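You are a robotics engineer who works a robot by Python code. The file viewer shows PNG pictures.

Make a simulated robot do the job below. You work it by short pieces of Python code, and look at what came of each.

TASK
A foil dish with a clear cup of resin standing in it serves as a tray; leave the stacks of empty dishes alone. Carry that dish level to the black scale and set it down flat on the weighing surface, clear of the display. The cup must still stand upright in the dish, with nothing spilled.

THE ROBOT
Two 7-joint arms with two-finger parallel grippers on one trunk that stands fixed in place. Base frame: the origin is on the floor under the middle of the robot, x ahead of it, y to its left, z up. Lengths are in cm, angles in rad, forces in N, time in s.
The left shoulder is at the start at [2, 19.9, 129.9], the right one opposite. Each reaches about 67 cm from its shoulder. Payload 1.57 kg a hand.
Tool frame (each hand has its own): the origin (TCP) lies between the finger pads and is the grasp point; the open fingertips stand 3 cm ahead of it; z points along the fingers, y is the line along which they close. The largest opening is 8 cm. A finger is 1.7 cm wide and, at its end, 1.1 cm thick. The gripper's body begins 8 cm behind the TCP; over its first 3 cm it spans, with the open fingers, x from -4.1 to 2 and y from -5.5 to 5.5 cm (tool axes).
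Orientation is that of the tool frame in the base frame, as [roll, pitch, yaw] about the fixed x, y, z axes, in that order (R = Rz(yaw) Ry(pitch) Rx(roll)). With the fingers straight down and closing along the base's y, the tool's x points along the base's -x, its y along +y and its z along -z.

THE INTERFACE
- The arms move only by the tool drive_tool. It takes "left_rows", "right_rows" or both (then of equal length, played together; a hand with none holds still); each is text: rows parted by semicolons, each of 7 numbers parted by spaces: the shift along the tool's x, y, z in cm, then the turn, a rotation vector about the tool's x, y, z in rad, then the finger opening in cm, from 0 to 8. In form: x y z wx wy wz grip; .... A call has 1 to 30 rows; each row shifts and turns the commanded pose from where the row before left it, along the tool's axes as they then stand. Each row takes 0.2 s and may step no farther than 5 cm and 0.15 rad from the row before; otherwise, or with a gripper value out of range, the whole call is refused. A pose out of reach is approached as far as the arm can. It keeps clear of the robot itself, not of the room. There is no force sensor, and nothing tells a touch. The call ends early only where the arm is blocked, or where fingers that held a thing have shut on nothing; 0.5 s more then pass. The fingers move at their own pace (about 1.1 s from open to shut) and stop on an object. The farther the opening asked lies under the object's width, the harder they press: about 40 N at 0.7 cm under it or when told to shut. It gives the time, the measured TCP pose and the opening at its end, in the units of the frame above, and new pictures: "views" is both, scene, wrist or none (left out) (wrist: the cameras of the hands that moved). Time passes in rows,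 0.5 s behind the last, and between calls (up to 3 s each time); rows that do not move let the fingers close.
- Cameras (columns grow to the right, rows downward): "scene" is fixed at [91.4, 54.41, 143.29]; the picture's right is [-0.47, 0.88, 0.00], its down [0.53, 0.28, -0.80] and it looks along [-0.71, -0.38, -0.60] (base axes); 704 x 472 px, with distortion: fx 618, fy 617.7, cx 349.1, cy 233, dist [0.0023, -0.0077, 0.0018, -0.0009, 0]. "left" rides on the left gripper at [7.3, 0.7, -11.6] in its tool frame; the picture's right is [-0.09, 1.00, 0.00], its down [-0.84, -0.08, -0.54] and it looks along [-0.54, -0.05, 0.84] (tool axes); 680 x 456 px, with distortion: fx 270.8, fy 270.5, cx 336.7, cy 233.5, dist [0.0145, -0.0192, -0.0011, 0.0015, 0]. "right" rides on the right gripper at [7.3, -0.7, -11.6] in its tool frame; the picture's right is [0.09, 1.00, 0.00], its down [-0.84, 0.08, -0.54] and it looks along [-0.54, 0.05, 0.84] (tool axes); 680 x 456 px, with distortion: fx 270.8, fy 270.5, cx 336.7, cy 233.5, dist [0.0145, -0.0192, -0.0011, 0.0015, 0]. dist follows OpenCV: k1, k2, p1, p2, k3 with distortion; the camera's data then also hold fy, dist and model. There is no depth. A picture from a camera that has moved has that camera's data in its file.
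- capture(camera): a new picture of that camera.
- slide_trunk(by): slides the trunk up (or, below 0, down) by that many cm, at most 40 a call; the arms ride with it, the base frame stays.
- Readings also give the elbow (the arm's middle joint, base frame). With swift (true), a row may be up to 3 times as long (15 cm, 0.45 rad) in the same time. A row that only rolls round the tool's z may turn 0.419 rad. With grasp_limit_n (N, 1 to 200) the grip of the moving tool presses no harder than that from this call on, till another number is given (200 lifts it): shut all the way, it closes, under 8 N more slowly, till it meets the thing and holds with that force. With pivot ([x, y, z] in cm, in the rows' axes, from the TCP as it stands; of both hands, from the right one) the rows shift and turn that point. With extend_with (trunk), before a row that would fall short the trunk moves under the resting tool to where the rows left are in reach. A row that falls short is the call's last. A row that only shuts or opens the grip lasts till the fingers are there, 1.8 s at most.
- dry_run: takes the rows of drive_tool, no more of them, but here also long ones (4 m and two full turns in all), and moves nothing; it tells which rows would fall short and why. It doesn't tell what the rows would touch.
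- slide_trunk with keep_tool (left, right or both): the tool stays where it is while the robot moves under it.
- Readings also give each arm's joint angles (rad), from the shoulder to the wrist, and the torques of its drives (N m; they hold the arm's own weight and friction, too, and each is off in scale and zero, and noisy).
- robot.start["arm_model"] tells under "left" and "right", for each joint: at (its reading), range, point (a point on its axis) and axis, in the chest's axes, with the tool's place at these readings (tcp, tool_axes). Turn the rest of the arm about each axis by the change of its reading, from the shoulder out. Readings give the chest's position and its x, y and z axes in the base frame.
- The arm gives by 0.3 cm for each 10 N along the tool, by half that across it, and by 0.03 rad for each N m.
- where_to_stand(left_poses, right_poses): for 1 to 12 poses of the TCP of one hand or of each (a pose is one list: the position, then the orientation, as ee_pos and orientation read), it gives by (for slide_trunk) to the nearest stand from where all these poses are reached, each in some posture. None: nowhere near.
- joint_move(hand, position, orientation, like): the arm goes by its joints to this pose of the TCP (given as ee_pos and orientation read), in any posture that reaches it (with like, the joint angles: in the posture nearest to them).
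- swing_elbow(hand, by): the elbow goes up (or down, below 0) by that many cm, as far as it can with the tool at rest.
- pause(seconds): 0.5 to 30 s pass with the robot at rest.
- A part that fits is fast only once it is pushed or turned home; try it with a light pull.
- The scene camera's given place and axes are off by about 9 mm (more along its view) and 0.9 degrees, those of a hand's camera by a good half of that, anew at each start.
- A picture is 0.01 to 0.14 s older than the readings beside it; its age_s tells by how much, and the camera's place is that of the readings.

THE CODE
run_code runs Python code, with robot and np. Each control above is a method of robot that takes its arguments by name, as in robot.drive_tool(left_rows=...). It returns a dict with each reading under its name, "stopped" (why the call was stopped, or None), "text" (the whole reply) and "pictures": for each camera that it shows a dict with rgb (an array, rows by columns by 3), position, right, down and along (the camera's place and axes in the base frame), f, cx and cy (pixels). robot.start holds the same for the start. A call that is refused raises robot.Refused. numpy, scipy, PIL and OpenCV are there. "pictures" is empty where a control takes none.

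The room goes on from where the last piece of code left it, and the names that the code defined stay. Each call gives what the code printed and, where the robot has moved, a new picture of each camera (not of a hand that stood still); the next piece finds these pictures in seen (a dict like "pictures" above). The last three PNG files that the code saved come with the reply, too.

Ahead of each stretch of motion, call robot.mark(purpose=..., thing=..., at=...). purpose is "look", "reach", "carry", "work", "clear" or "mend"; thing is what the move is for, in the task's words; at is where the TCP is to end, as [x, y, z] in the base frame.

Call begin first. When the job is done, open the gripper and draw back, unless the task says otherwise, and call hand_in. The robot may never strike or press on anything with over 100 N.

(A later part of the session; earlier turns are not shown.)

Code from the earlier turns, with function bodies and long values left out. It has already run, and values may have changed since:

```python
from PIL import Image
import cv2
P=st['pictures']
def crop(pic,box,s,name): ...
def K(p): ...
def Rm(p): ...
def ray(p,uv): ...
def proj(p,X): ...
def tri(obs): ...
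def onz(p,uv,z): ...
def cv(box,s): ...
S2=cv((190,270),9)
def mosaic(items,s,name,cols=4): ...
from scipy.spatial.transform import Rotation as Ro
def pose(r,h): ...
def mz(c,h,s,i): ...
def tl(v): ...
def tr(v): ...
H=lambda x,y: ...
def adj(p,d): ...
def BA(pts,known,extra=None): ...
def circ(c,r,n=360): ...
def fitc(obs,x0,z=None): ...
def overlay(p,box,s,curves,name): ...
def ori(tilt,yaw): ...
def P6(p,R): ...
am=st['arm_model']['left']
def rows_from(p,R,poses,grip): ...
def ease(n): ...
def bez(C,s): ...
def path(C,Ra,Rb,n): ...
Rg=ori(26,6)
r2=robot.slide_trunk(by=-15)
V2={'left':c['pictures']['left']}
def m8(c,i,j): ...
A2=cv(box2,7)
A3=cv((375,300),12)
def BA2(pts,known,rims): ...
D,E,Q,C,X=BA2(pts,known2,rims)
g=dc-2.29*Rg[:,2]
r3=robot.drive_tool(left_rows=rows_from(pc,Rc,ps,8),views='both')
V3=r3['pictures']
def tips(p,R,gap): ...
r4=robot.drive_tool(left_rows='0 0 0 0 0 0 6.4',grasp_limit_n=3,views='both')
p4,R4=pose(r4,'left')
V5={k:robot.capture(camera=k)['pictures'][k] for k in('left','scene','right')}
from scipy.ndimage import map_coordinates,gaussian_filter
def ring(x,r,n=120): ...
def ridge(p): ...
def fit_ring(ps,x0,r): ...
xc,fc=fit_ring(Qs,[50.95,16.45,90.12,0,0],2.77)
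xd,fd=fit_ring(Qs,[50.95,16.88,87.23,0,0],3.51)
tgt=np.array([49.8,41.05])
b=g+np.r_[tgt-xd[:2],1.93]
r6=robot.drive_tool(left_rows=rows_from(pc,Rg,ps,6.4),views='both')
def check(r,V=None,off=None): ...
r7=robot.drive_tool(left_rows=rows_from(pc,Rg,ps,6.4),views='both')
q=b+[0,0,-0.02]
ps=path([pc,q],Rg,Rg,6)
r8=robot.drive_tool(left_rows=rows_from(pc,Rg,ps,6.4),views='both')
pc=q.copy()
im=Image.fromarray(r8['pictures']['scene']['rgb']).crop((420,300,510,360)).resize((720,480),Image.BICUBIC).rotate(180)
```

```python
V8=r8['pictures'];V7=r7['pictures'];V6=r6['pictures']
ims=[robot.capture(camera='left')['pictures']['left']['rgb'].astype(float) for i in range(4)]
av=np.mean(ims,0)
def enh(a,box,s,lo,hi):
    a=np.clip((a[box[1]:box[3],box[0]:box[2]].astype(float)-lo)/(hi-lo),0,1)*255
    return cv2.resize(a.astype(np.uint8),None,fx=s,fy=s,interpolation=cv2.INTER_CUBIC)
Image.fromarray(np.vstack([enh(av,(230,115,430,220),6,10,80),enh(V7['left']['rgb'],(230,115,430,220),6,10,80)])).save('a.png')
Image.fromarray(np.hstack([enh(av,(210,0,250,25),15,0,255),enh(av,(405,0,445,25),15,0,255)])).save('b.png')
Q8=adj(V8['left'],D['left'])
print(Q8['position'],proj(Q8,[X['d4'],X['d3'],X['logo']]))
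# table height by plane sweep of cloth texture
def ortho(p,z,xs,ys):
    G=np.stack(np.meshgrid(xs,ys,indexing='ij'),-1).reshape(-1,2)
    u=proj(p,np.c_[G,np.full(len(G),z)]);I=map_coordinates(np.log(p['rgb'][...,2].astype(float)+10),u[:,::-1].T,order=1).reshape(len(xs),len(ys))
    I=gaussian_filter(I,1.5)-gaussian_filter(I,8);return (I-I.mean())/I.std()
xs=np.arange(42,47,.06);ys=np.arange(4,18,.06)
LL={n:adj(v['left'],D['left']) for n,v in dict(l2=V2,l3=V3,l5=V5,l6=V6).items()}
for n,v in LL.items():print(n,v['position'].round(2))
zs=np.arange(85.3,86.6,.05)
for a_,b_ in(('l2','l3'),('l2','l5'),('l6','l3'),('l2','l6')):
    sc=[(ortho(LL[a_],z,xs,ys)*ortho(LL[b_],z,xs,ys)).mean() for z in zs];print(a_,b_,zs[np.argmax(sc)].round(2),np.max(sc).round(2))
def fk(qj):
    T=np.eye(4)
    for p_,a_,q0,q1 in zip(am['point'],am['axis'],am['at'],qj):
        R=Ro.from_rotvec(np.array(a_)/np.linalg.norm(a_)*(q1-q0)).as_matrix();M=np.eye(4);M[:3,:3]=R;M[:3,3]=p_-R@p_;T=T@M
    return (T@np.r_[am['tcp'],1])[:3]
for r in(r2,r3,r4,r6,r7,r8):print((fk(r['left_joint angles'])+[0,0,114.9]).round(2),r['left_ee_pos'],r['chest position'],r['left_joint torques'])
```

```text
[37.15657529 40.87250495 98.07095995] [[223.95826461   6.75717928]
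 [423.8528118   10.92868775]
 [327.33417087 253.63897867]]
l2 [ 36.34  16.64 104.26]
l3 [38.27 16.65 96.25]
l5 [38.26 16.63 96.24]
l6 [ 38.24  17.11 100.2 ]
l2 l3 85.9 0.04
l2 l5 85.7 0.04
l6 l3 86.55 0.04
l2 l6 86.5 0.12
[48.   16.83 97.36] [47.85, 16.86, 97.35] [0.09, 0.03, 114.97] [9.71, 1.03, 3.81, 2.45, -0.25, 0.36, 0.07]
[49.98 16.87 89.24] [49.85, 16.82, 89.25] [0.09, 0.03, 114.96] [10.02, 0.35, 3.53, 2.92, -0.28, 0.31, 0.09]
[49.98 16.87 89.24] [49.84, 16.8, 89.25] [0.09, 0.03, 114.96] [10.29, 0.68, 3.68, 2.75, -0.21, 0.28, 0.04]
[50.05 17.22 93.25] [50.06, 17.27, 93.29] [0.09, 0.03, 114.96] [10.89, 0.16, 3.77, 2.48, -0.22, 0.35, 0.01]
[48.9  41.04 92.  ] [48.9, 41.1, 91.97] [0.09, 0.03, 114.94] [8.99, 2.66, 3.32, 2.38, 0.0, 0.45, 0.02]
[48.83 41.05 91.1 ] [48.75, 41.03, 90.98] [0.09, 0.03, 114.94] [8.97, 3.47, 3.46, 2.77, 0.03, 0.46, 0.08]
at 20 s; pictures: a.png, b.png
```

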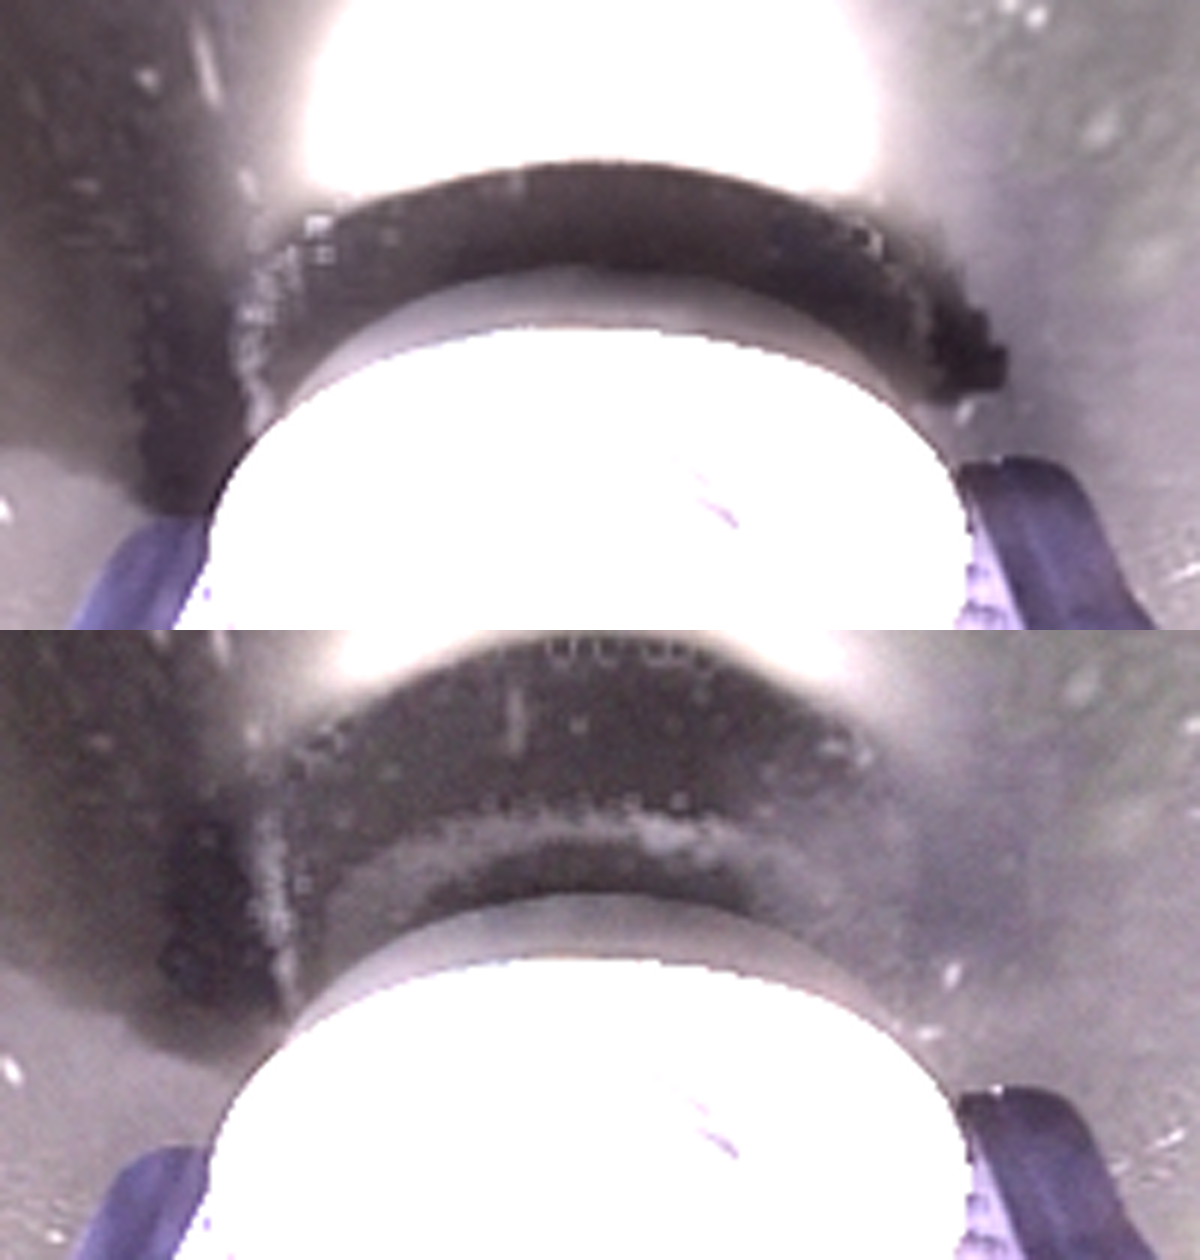

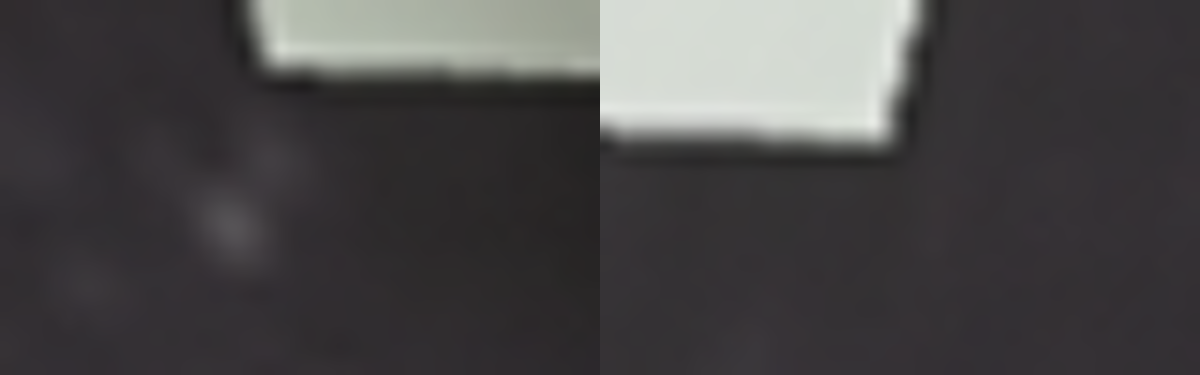

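```python
def z_at_radius(p,uv,c,r):
    o,d=ray(p,uv);A=d[:2]@d[:2];B=2*d[:2]@(o[:2]-c);Cc=(o[:2]-c)@(o[:2]-c)-r*r
    t=(-B-np.sqrt(B*B-4*A*Cc))/(2*A);return o[2]+t*d[2]
Q5=adj(V5['left'],D['left'])
cen=np.array([50.99,16.88,87.23])+Q8['position']-Q5['position'];print(cen)
zr=z_at_radius(Q8,(330,169),cen[:2],3.56);zm=z_at_radius(Q8,(330,141.2),cen[:2],3.56)
print('rim',zr,'mirror',zm,'plane',(zr+zm)/2,'rim above plane',(zr-zm)/2)
for rb in(2.9,3.0,3.1,3.2):
    print(rb,'wrist',zr-z_at_radius(Q8,(329,159),cen[:2],rb),'l2',87.23-z_at_radius(Q['l2'],A2(597,203),C['dish'][:2],rb),'r2',87.23-z_at_radius(Q['r2'],A3(450,95),C['dish'][:2],rb),'scene',87.23-z_at_radius(Q['scene'],S2(465,767),C['dish'][:2],rb))
Q7=adj(V7['left'],D['left']);cen7=np.array([50.99,16.88,87.23])+Q7['position']-Q5['position']
print('before',(z_at_radius(Q7,(330,169),cen7[:2],3.56)-z_at_radius(Q7,(330,115.3),cen7[:2],3.56))/2)
# has the dish shifted in the fingers between the last two pictures?
def gp(a):return a[165:290,262:395].astype(np.float32).mean(2)
for box in((265,285,295,350),(166,176,300,360)):
    f=lambda a:a[box[0]:box[1],box[2]:box[3]].astype(float).mean(2)[:,22:34].mean(1).round(0)
    for v in(V5,V6,V7,V8):print(f(v['left']['rgb']))
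```

```text
[49.8896619  41.11991054 89.059874  ]
rim 88.96252204258224 mirror 87.05953555911555 plane 88.01102880084889 rim above plane 0.9514932417333455
2.9 wrist 1.353961565360919 l2 1.5163736931863525 r2 1.360511841811956 scene 1.4116180897417934
3.0 wrist 1.2475406492757912 l2 1.358798249222005 r2 1.2710680190366475 scene 1.2970723837250517
3.1 wrist 1.141123699325476 l2 1.2012262079389586 r2 1.1819963722471414 scene 1.1827737710249693
3.2 wrist 1.0347103433014126 l2 1.043657250145273 r2 1.0932580227472783 scene 1.0686977093279069
before 1.9823309836121936
[ 74.  74.  74.  75.  76.  77.  77.  77.  78.  77.  77.  77.  75.  74.
  98. 127. 131.  85.  49.  53.]
[ 93.  94.  94.  94.  93.  92.  92.  92.  92.  92.  93.  92.  91.  89.
 121. 156. 160. 101.  54.  57.]
[ 98.  97.  95.  94.  96.  95.  99.  97.  94.  93.  92.  93.  93.  91.
 109. 132. 152. 113.  71.  72.]
[ 95.  98.  97.  98.  99.  98.  99.  98.  95.  94.  94.  93.  93.  95.
 112. 132. 150. 113.  73.  78.]
[ 39.  41.  38.  46. 111. 191. 162. 151. 145. 123.]
[ 73.  74.  70.  76. 133. 203. 198. 189. 184. 155.]
[ 52.  55.  54.  58. 118. 213. 215. 207. 202. 167.]
[ 49.  52.  51.  57. 118. 211. 212. 204. 198. 166.]
at 20 s; pictures: none, as the robot has not moved
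```

```python
q=pc+[0,0,-0.09]
r9=robot.drive_tool(left_rows=rows_from(pc,Rg,[(pc+[0,0,-.05],Rg),(q,Rg)],6.4),views='scene');pc=q.copy()
print(r9['left_ee_pos'],r9['stopped'])
robot.mark(purpose='clear',thing='foil dish on the black scale',at=[float(v) for v in pc+[-6,-.6,12]])
r10=robot.drive_tool(left_rows='0 0 0 0 0 0 8',views='both')
c10,e10=check(r10)
def disp(p):return np.array(Image.fromarray(p['rgb']).crop((420,300,510,360)).resize((540,360),Image.BICUBIC).rotate(180))
Image.fromarray(np.hstack([disp(r9['pictures']['scene']),disp(r10['pictures']['scene'])])).save('c.png')
```

```text
[48.75, 41.04, 91.0] None
None [48.75 41.05 91.  ] [-3.141, 0.451, -3.037] 7.96
cup [49.79  40.722 91.929  0.004  0.006] dish [49.917 41.109 88.943  0.006  0.004]
at 21 s; pictures: scene, left, a.png, b.png, c.png
```

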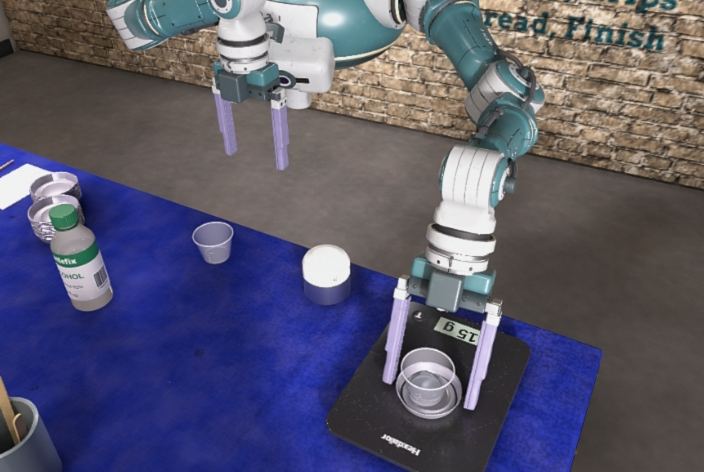

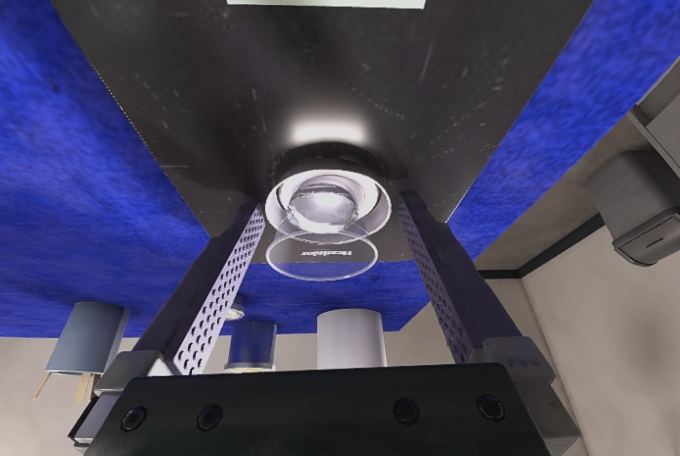

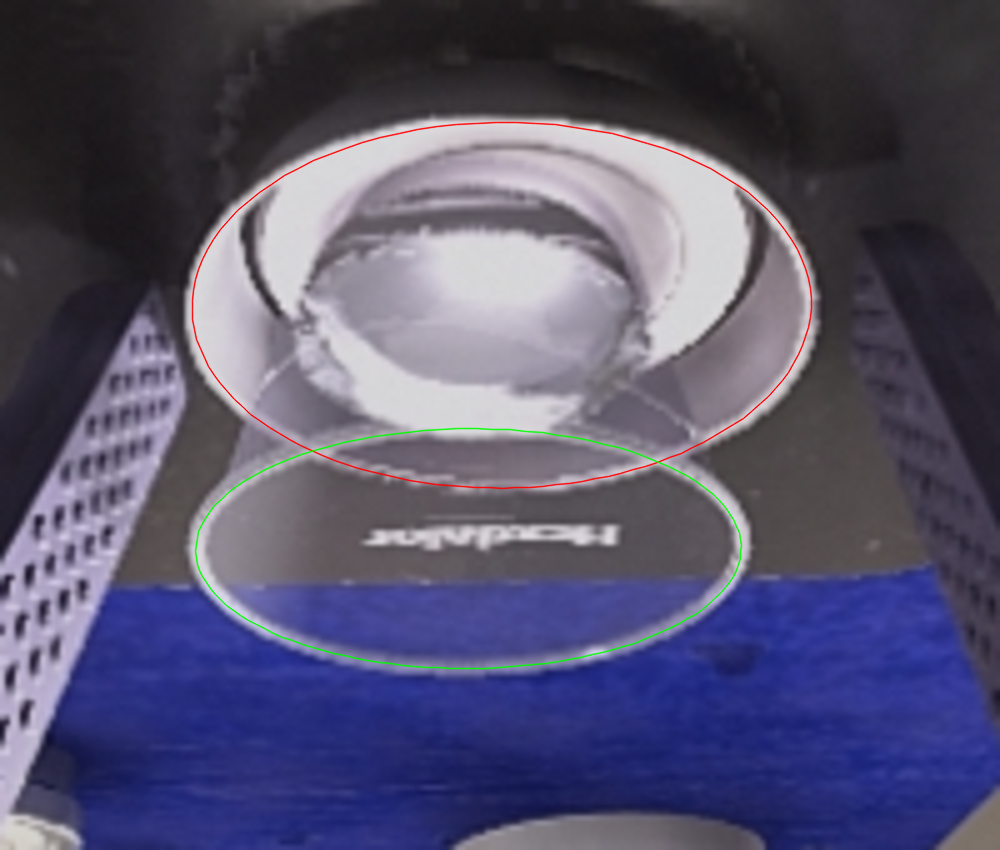

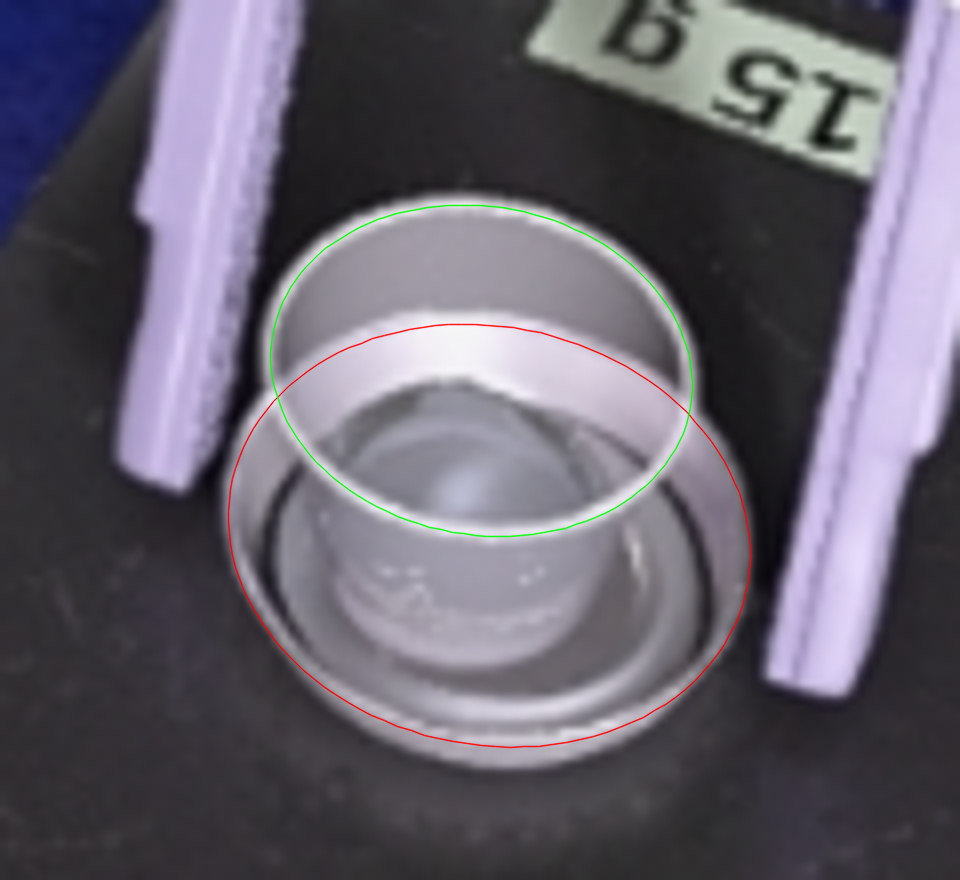

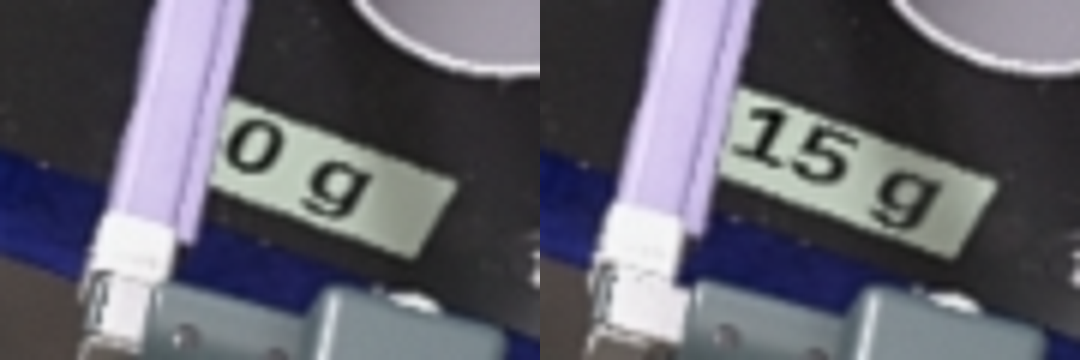

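```python
q=pc-13.5*Rg[:,2]
robot.mark(purpose='clear',thing='foil dish on the black scale',at=[float(v) for v in q])
rows=rows_from(pc,Rg,path([pc,q],Rg,Rg,12),8)
dr=robot.dry_run(left_rows=rows)['text'];print(dr)
assert 'every row is in reach' in dr
r11=robot.drive_tool(left_rows=rows,views='both');pc=q.copy()
c11,e11=check(r11,off=e10[:3]-xd[:3])
Image.fromarray(np.vstack([P['scene']['rgb'][150:],r11['pictures']['scene']['rgb'][150:]])).resize((1408,1288),Image.BICUBIC).save('c.png')
```

```text
every row is in reach
None [ 43.05  40.49 103.26] [-3.141, 0.451, -3.037] 7.96
cup [49.867 40.781 92.025  0.012  0.002] dish [50.    41.153 89.064 -0.003 -0.015]
at 24 s; pictures: scene, left, a.png, b.png, c.png
```

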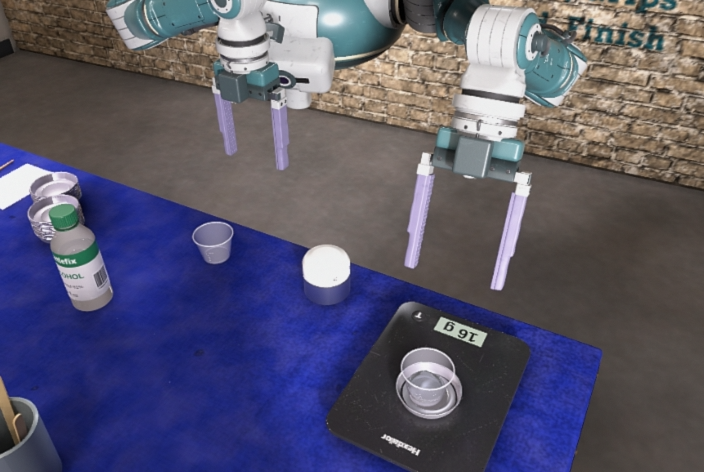

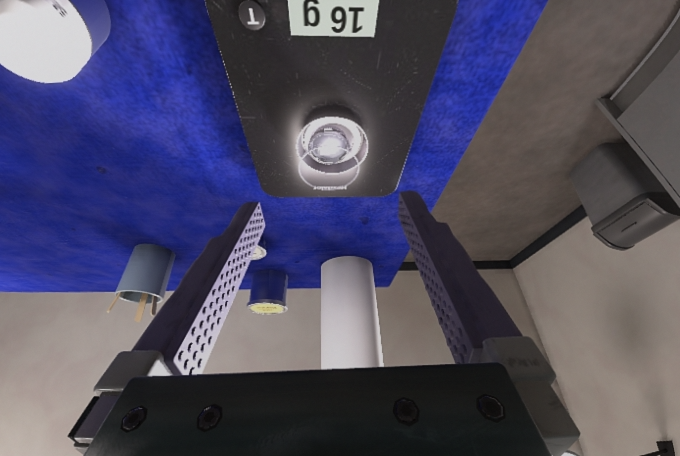

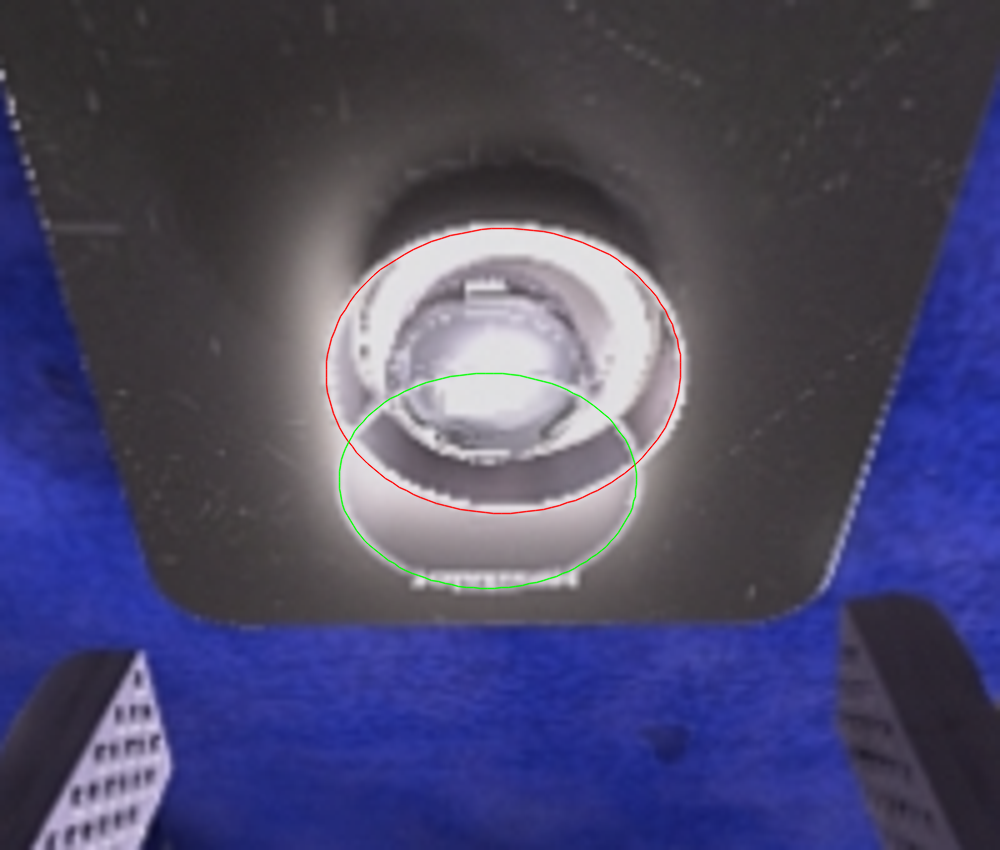

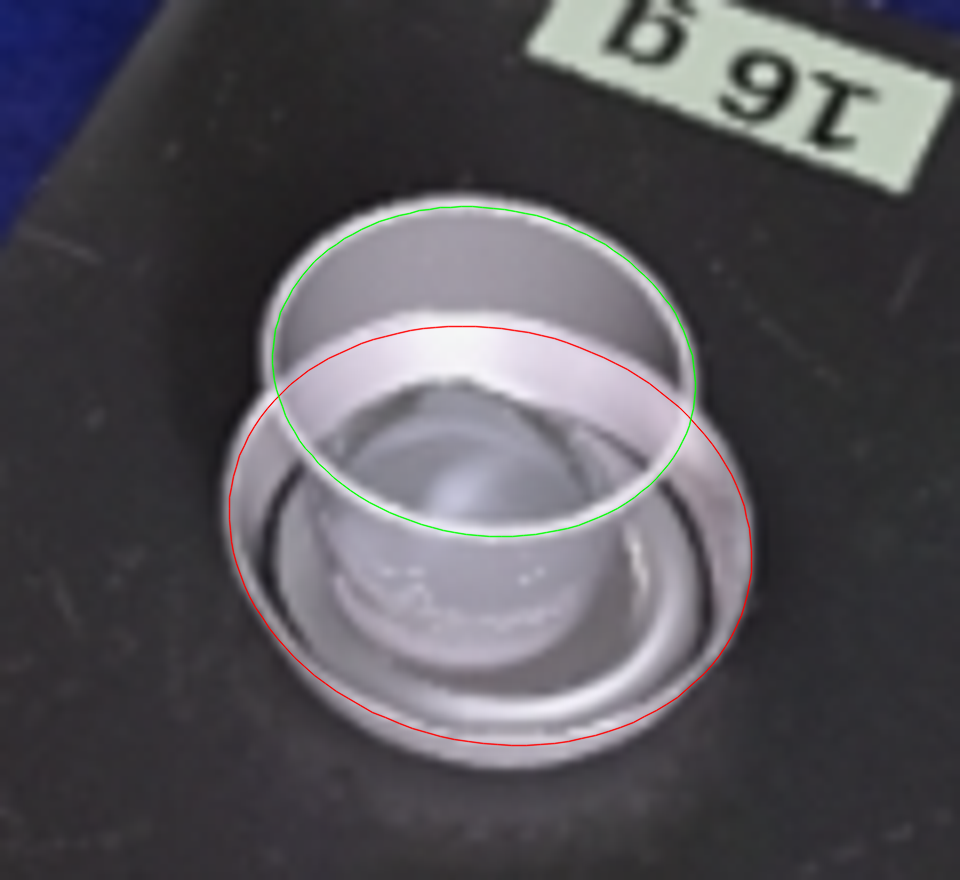

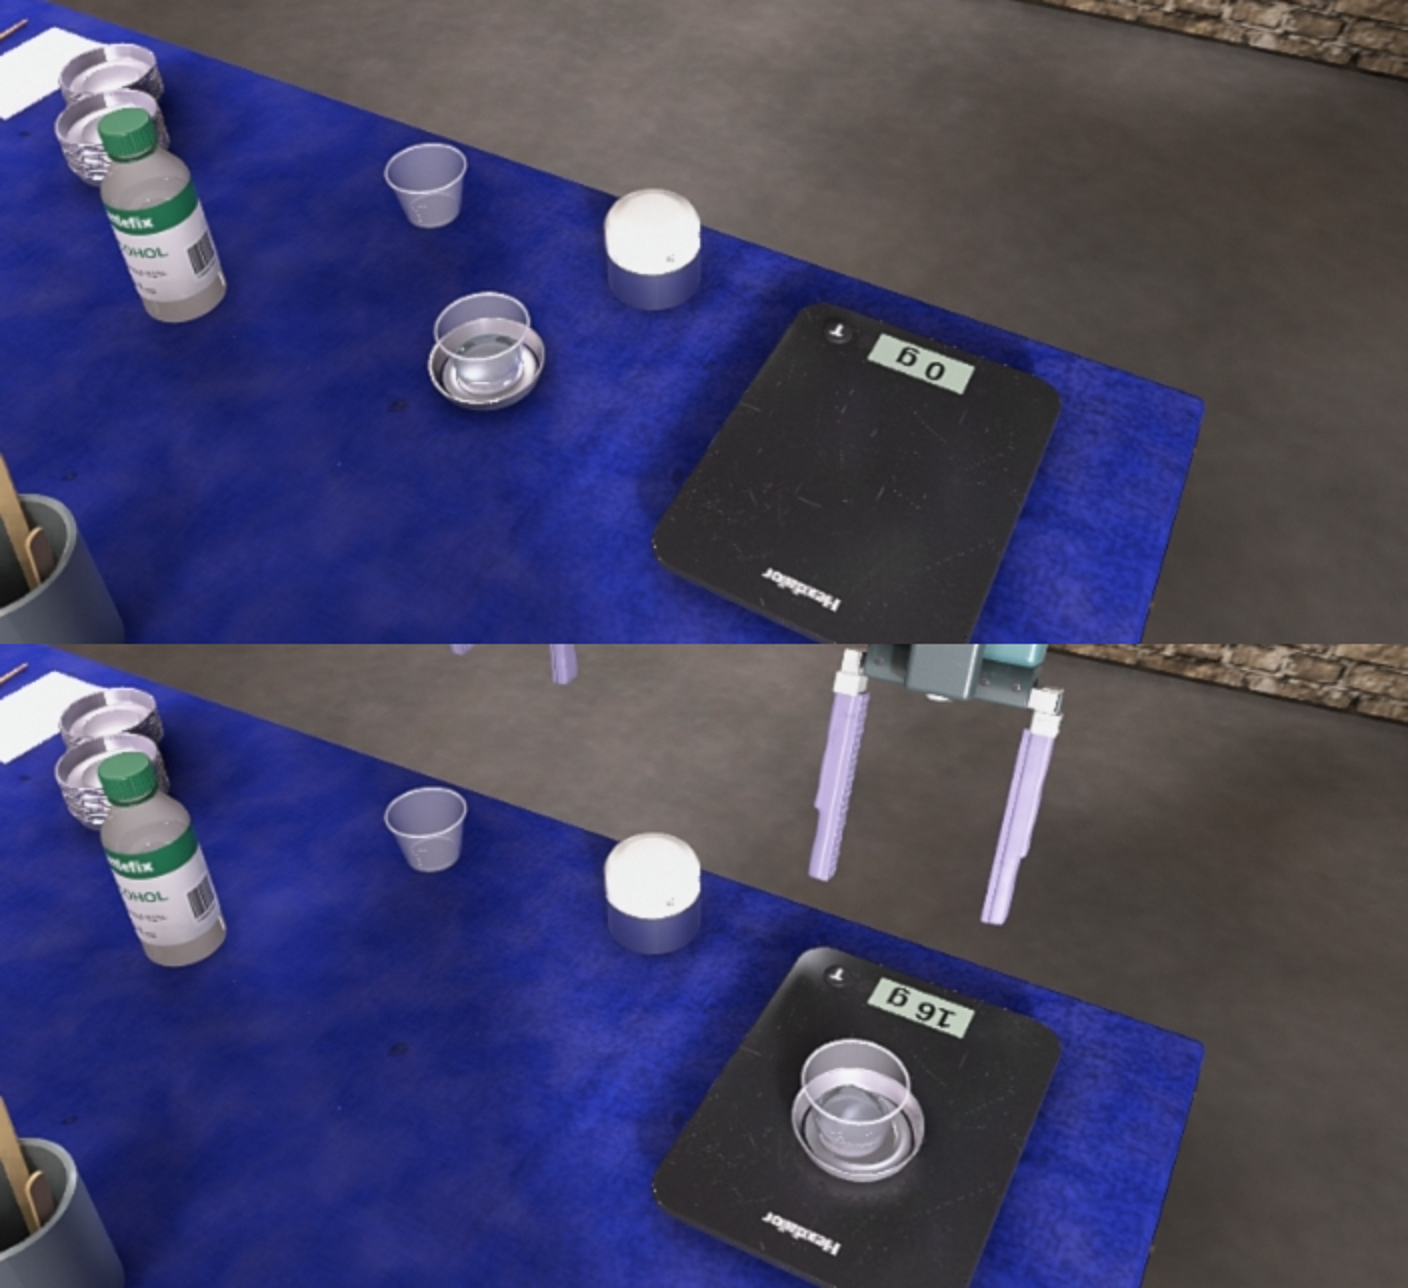

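Request:
hand_in()

```text
Handed in.
```

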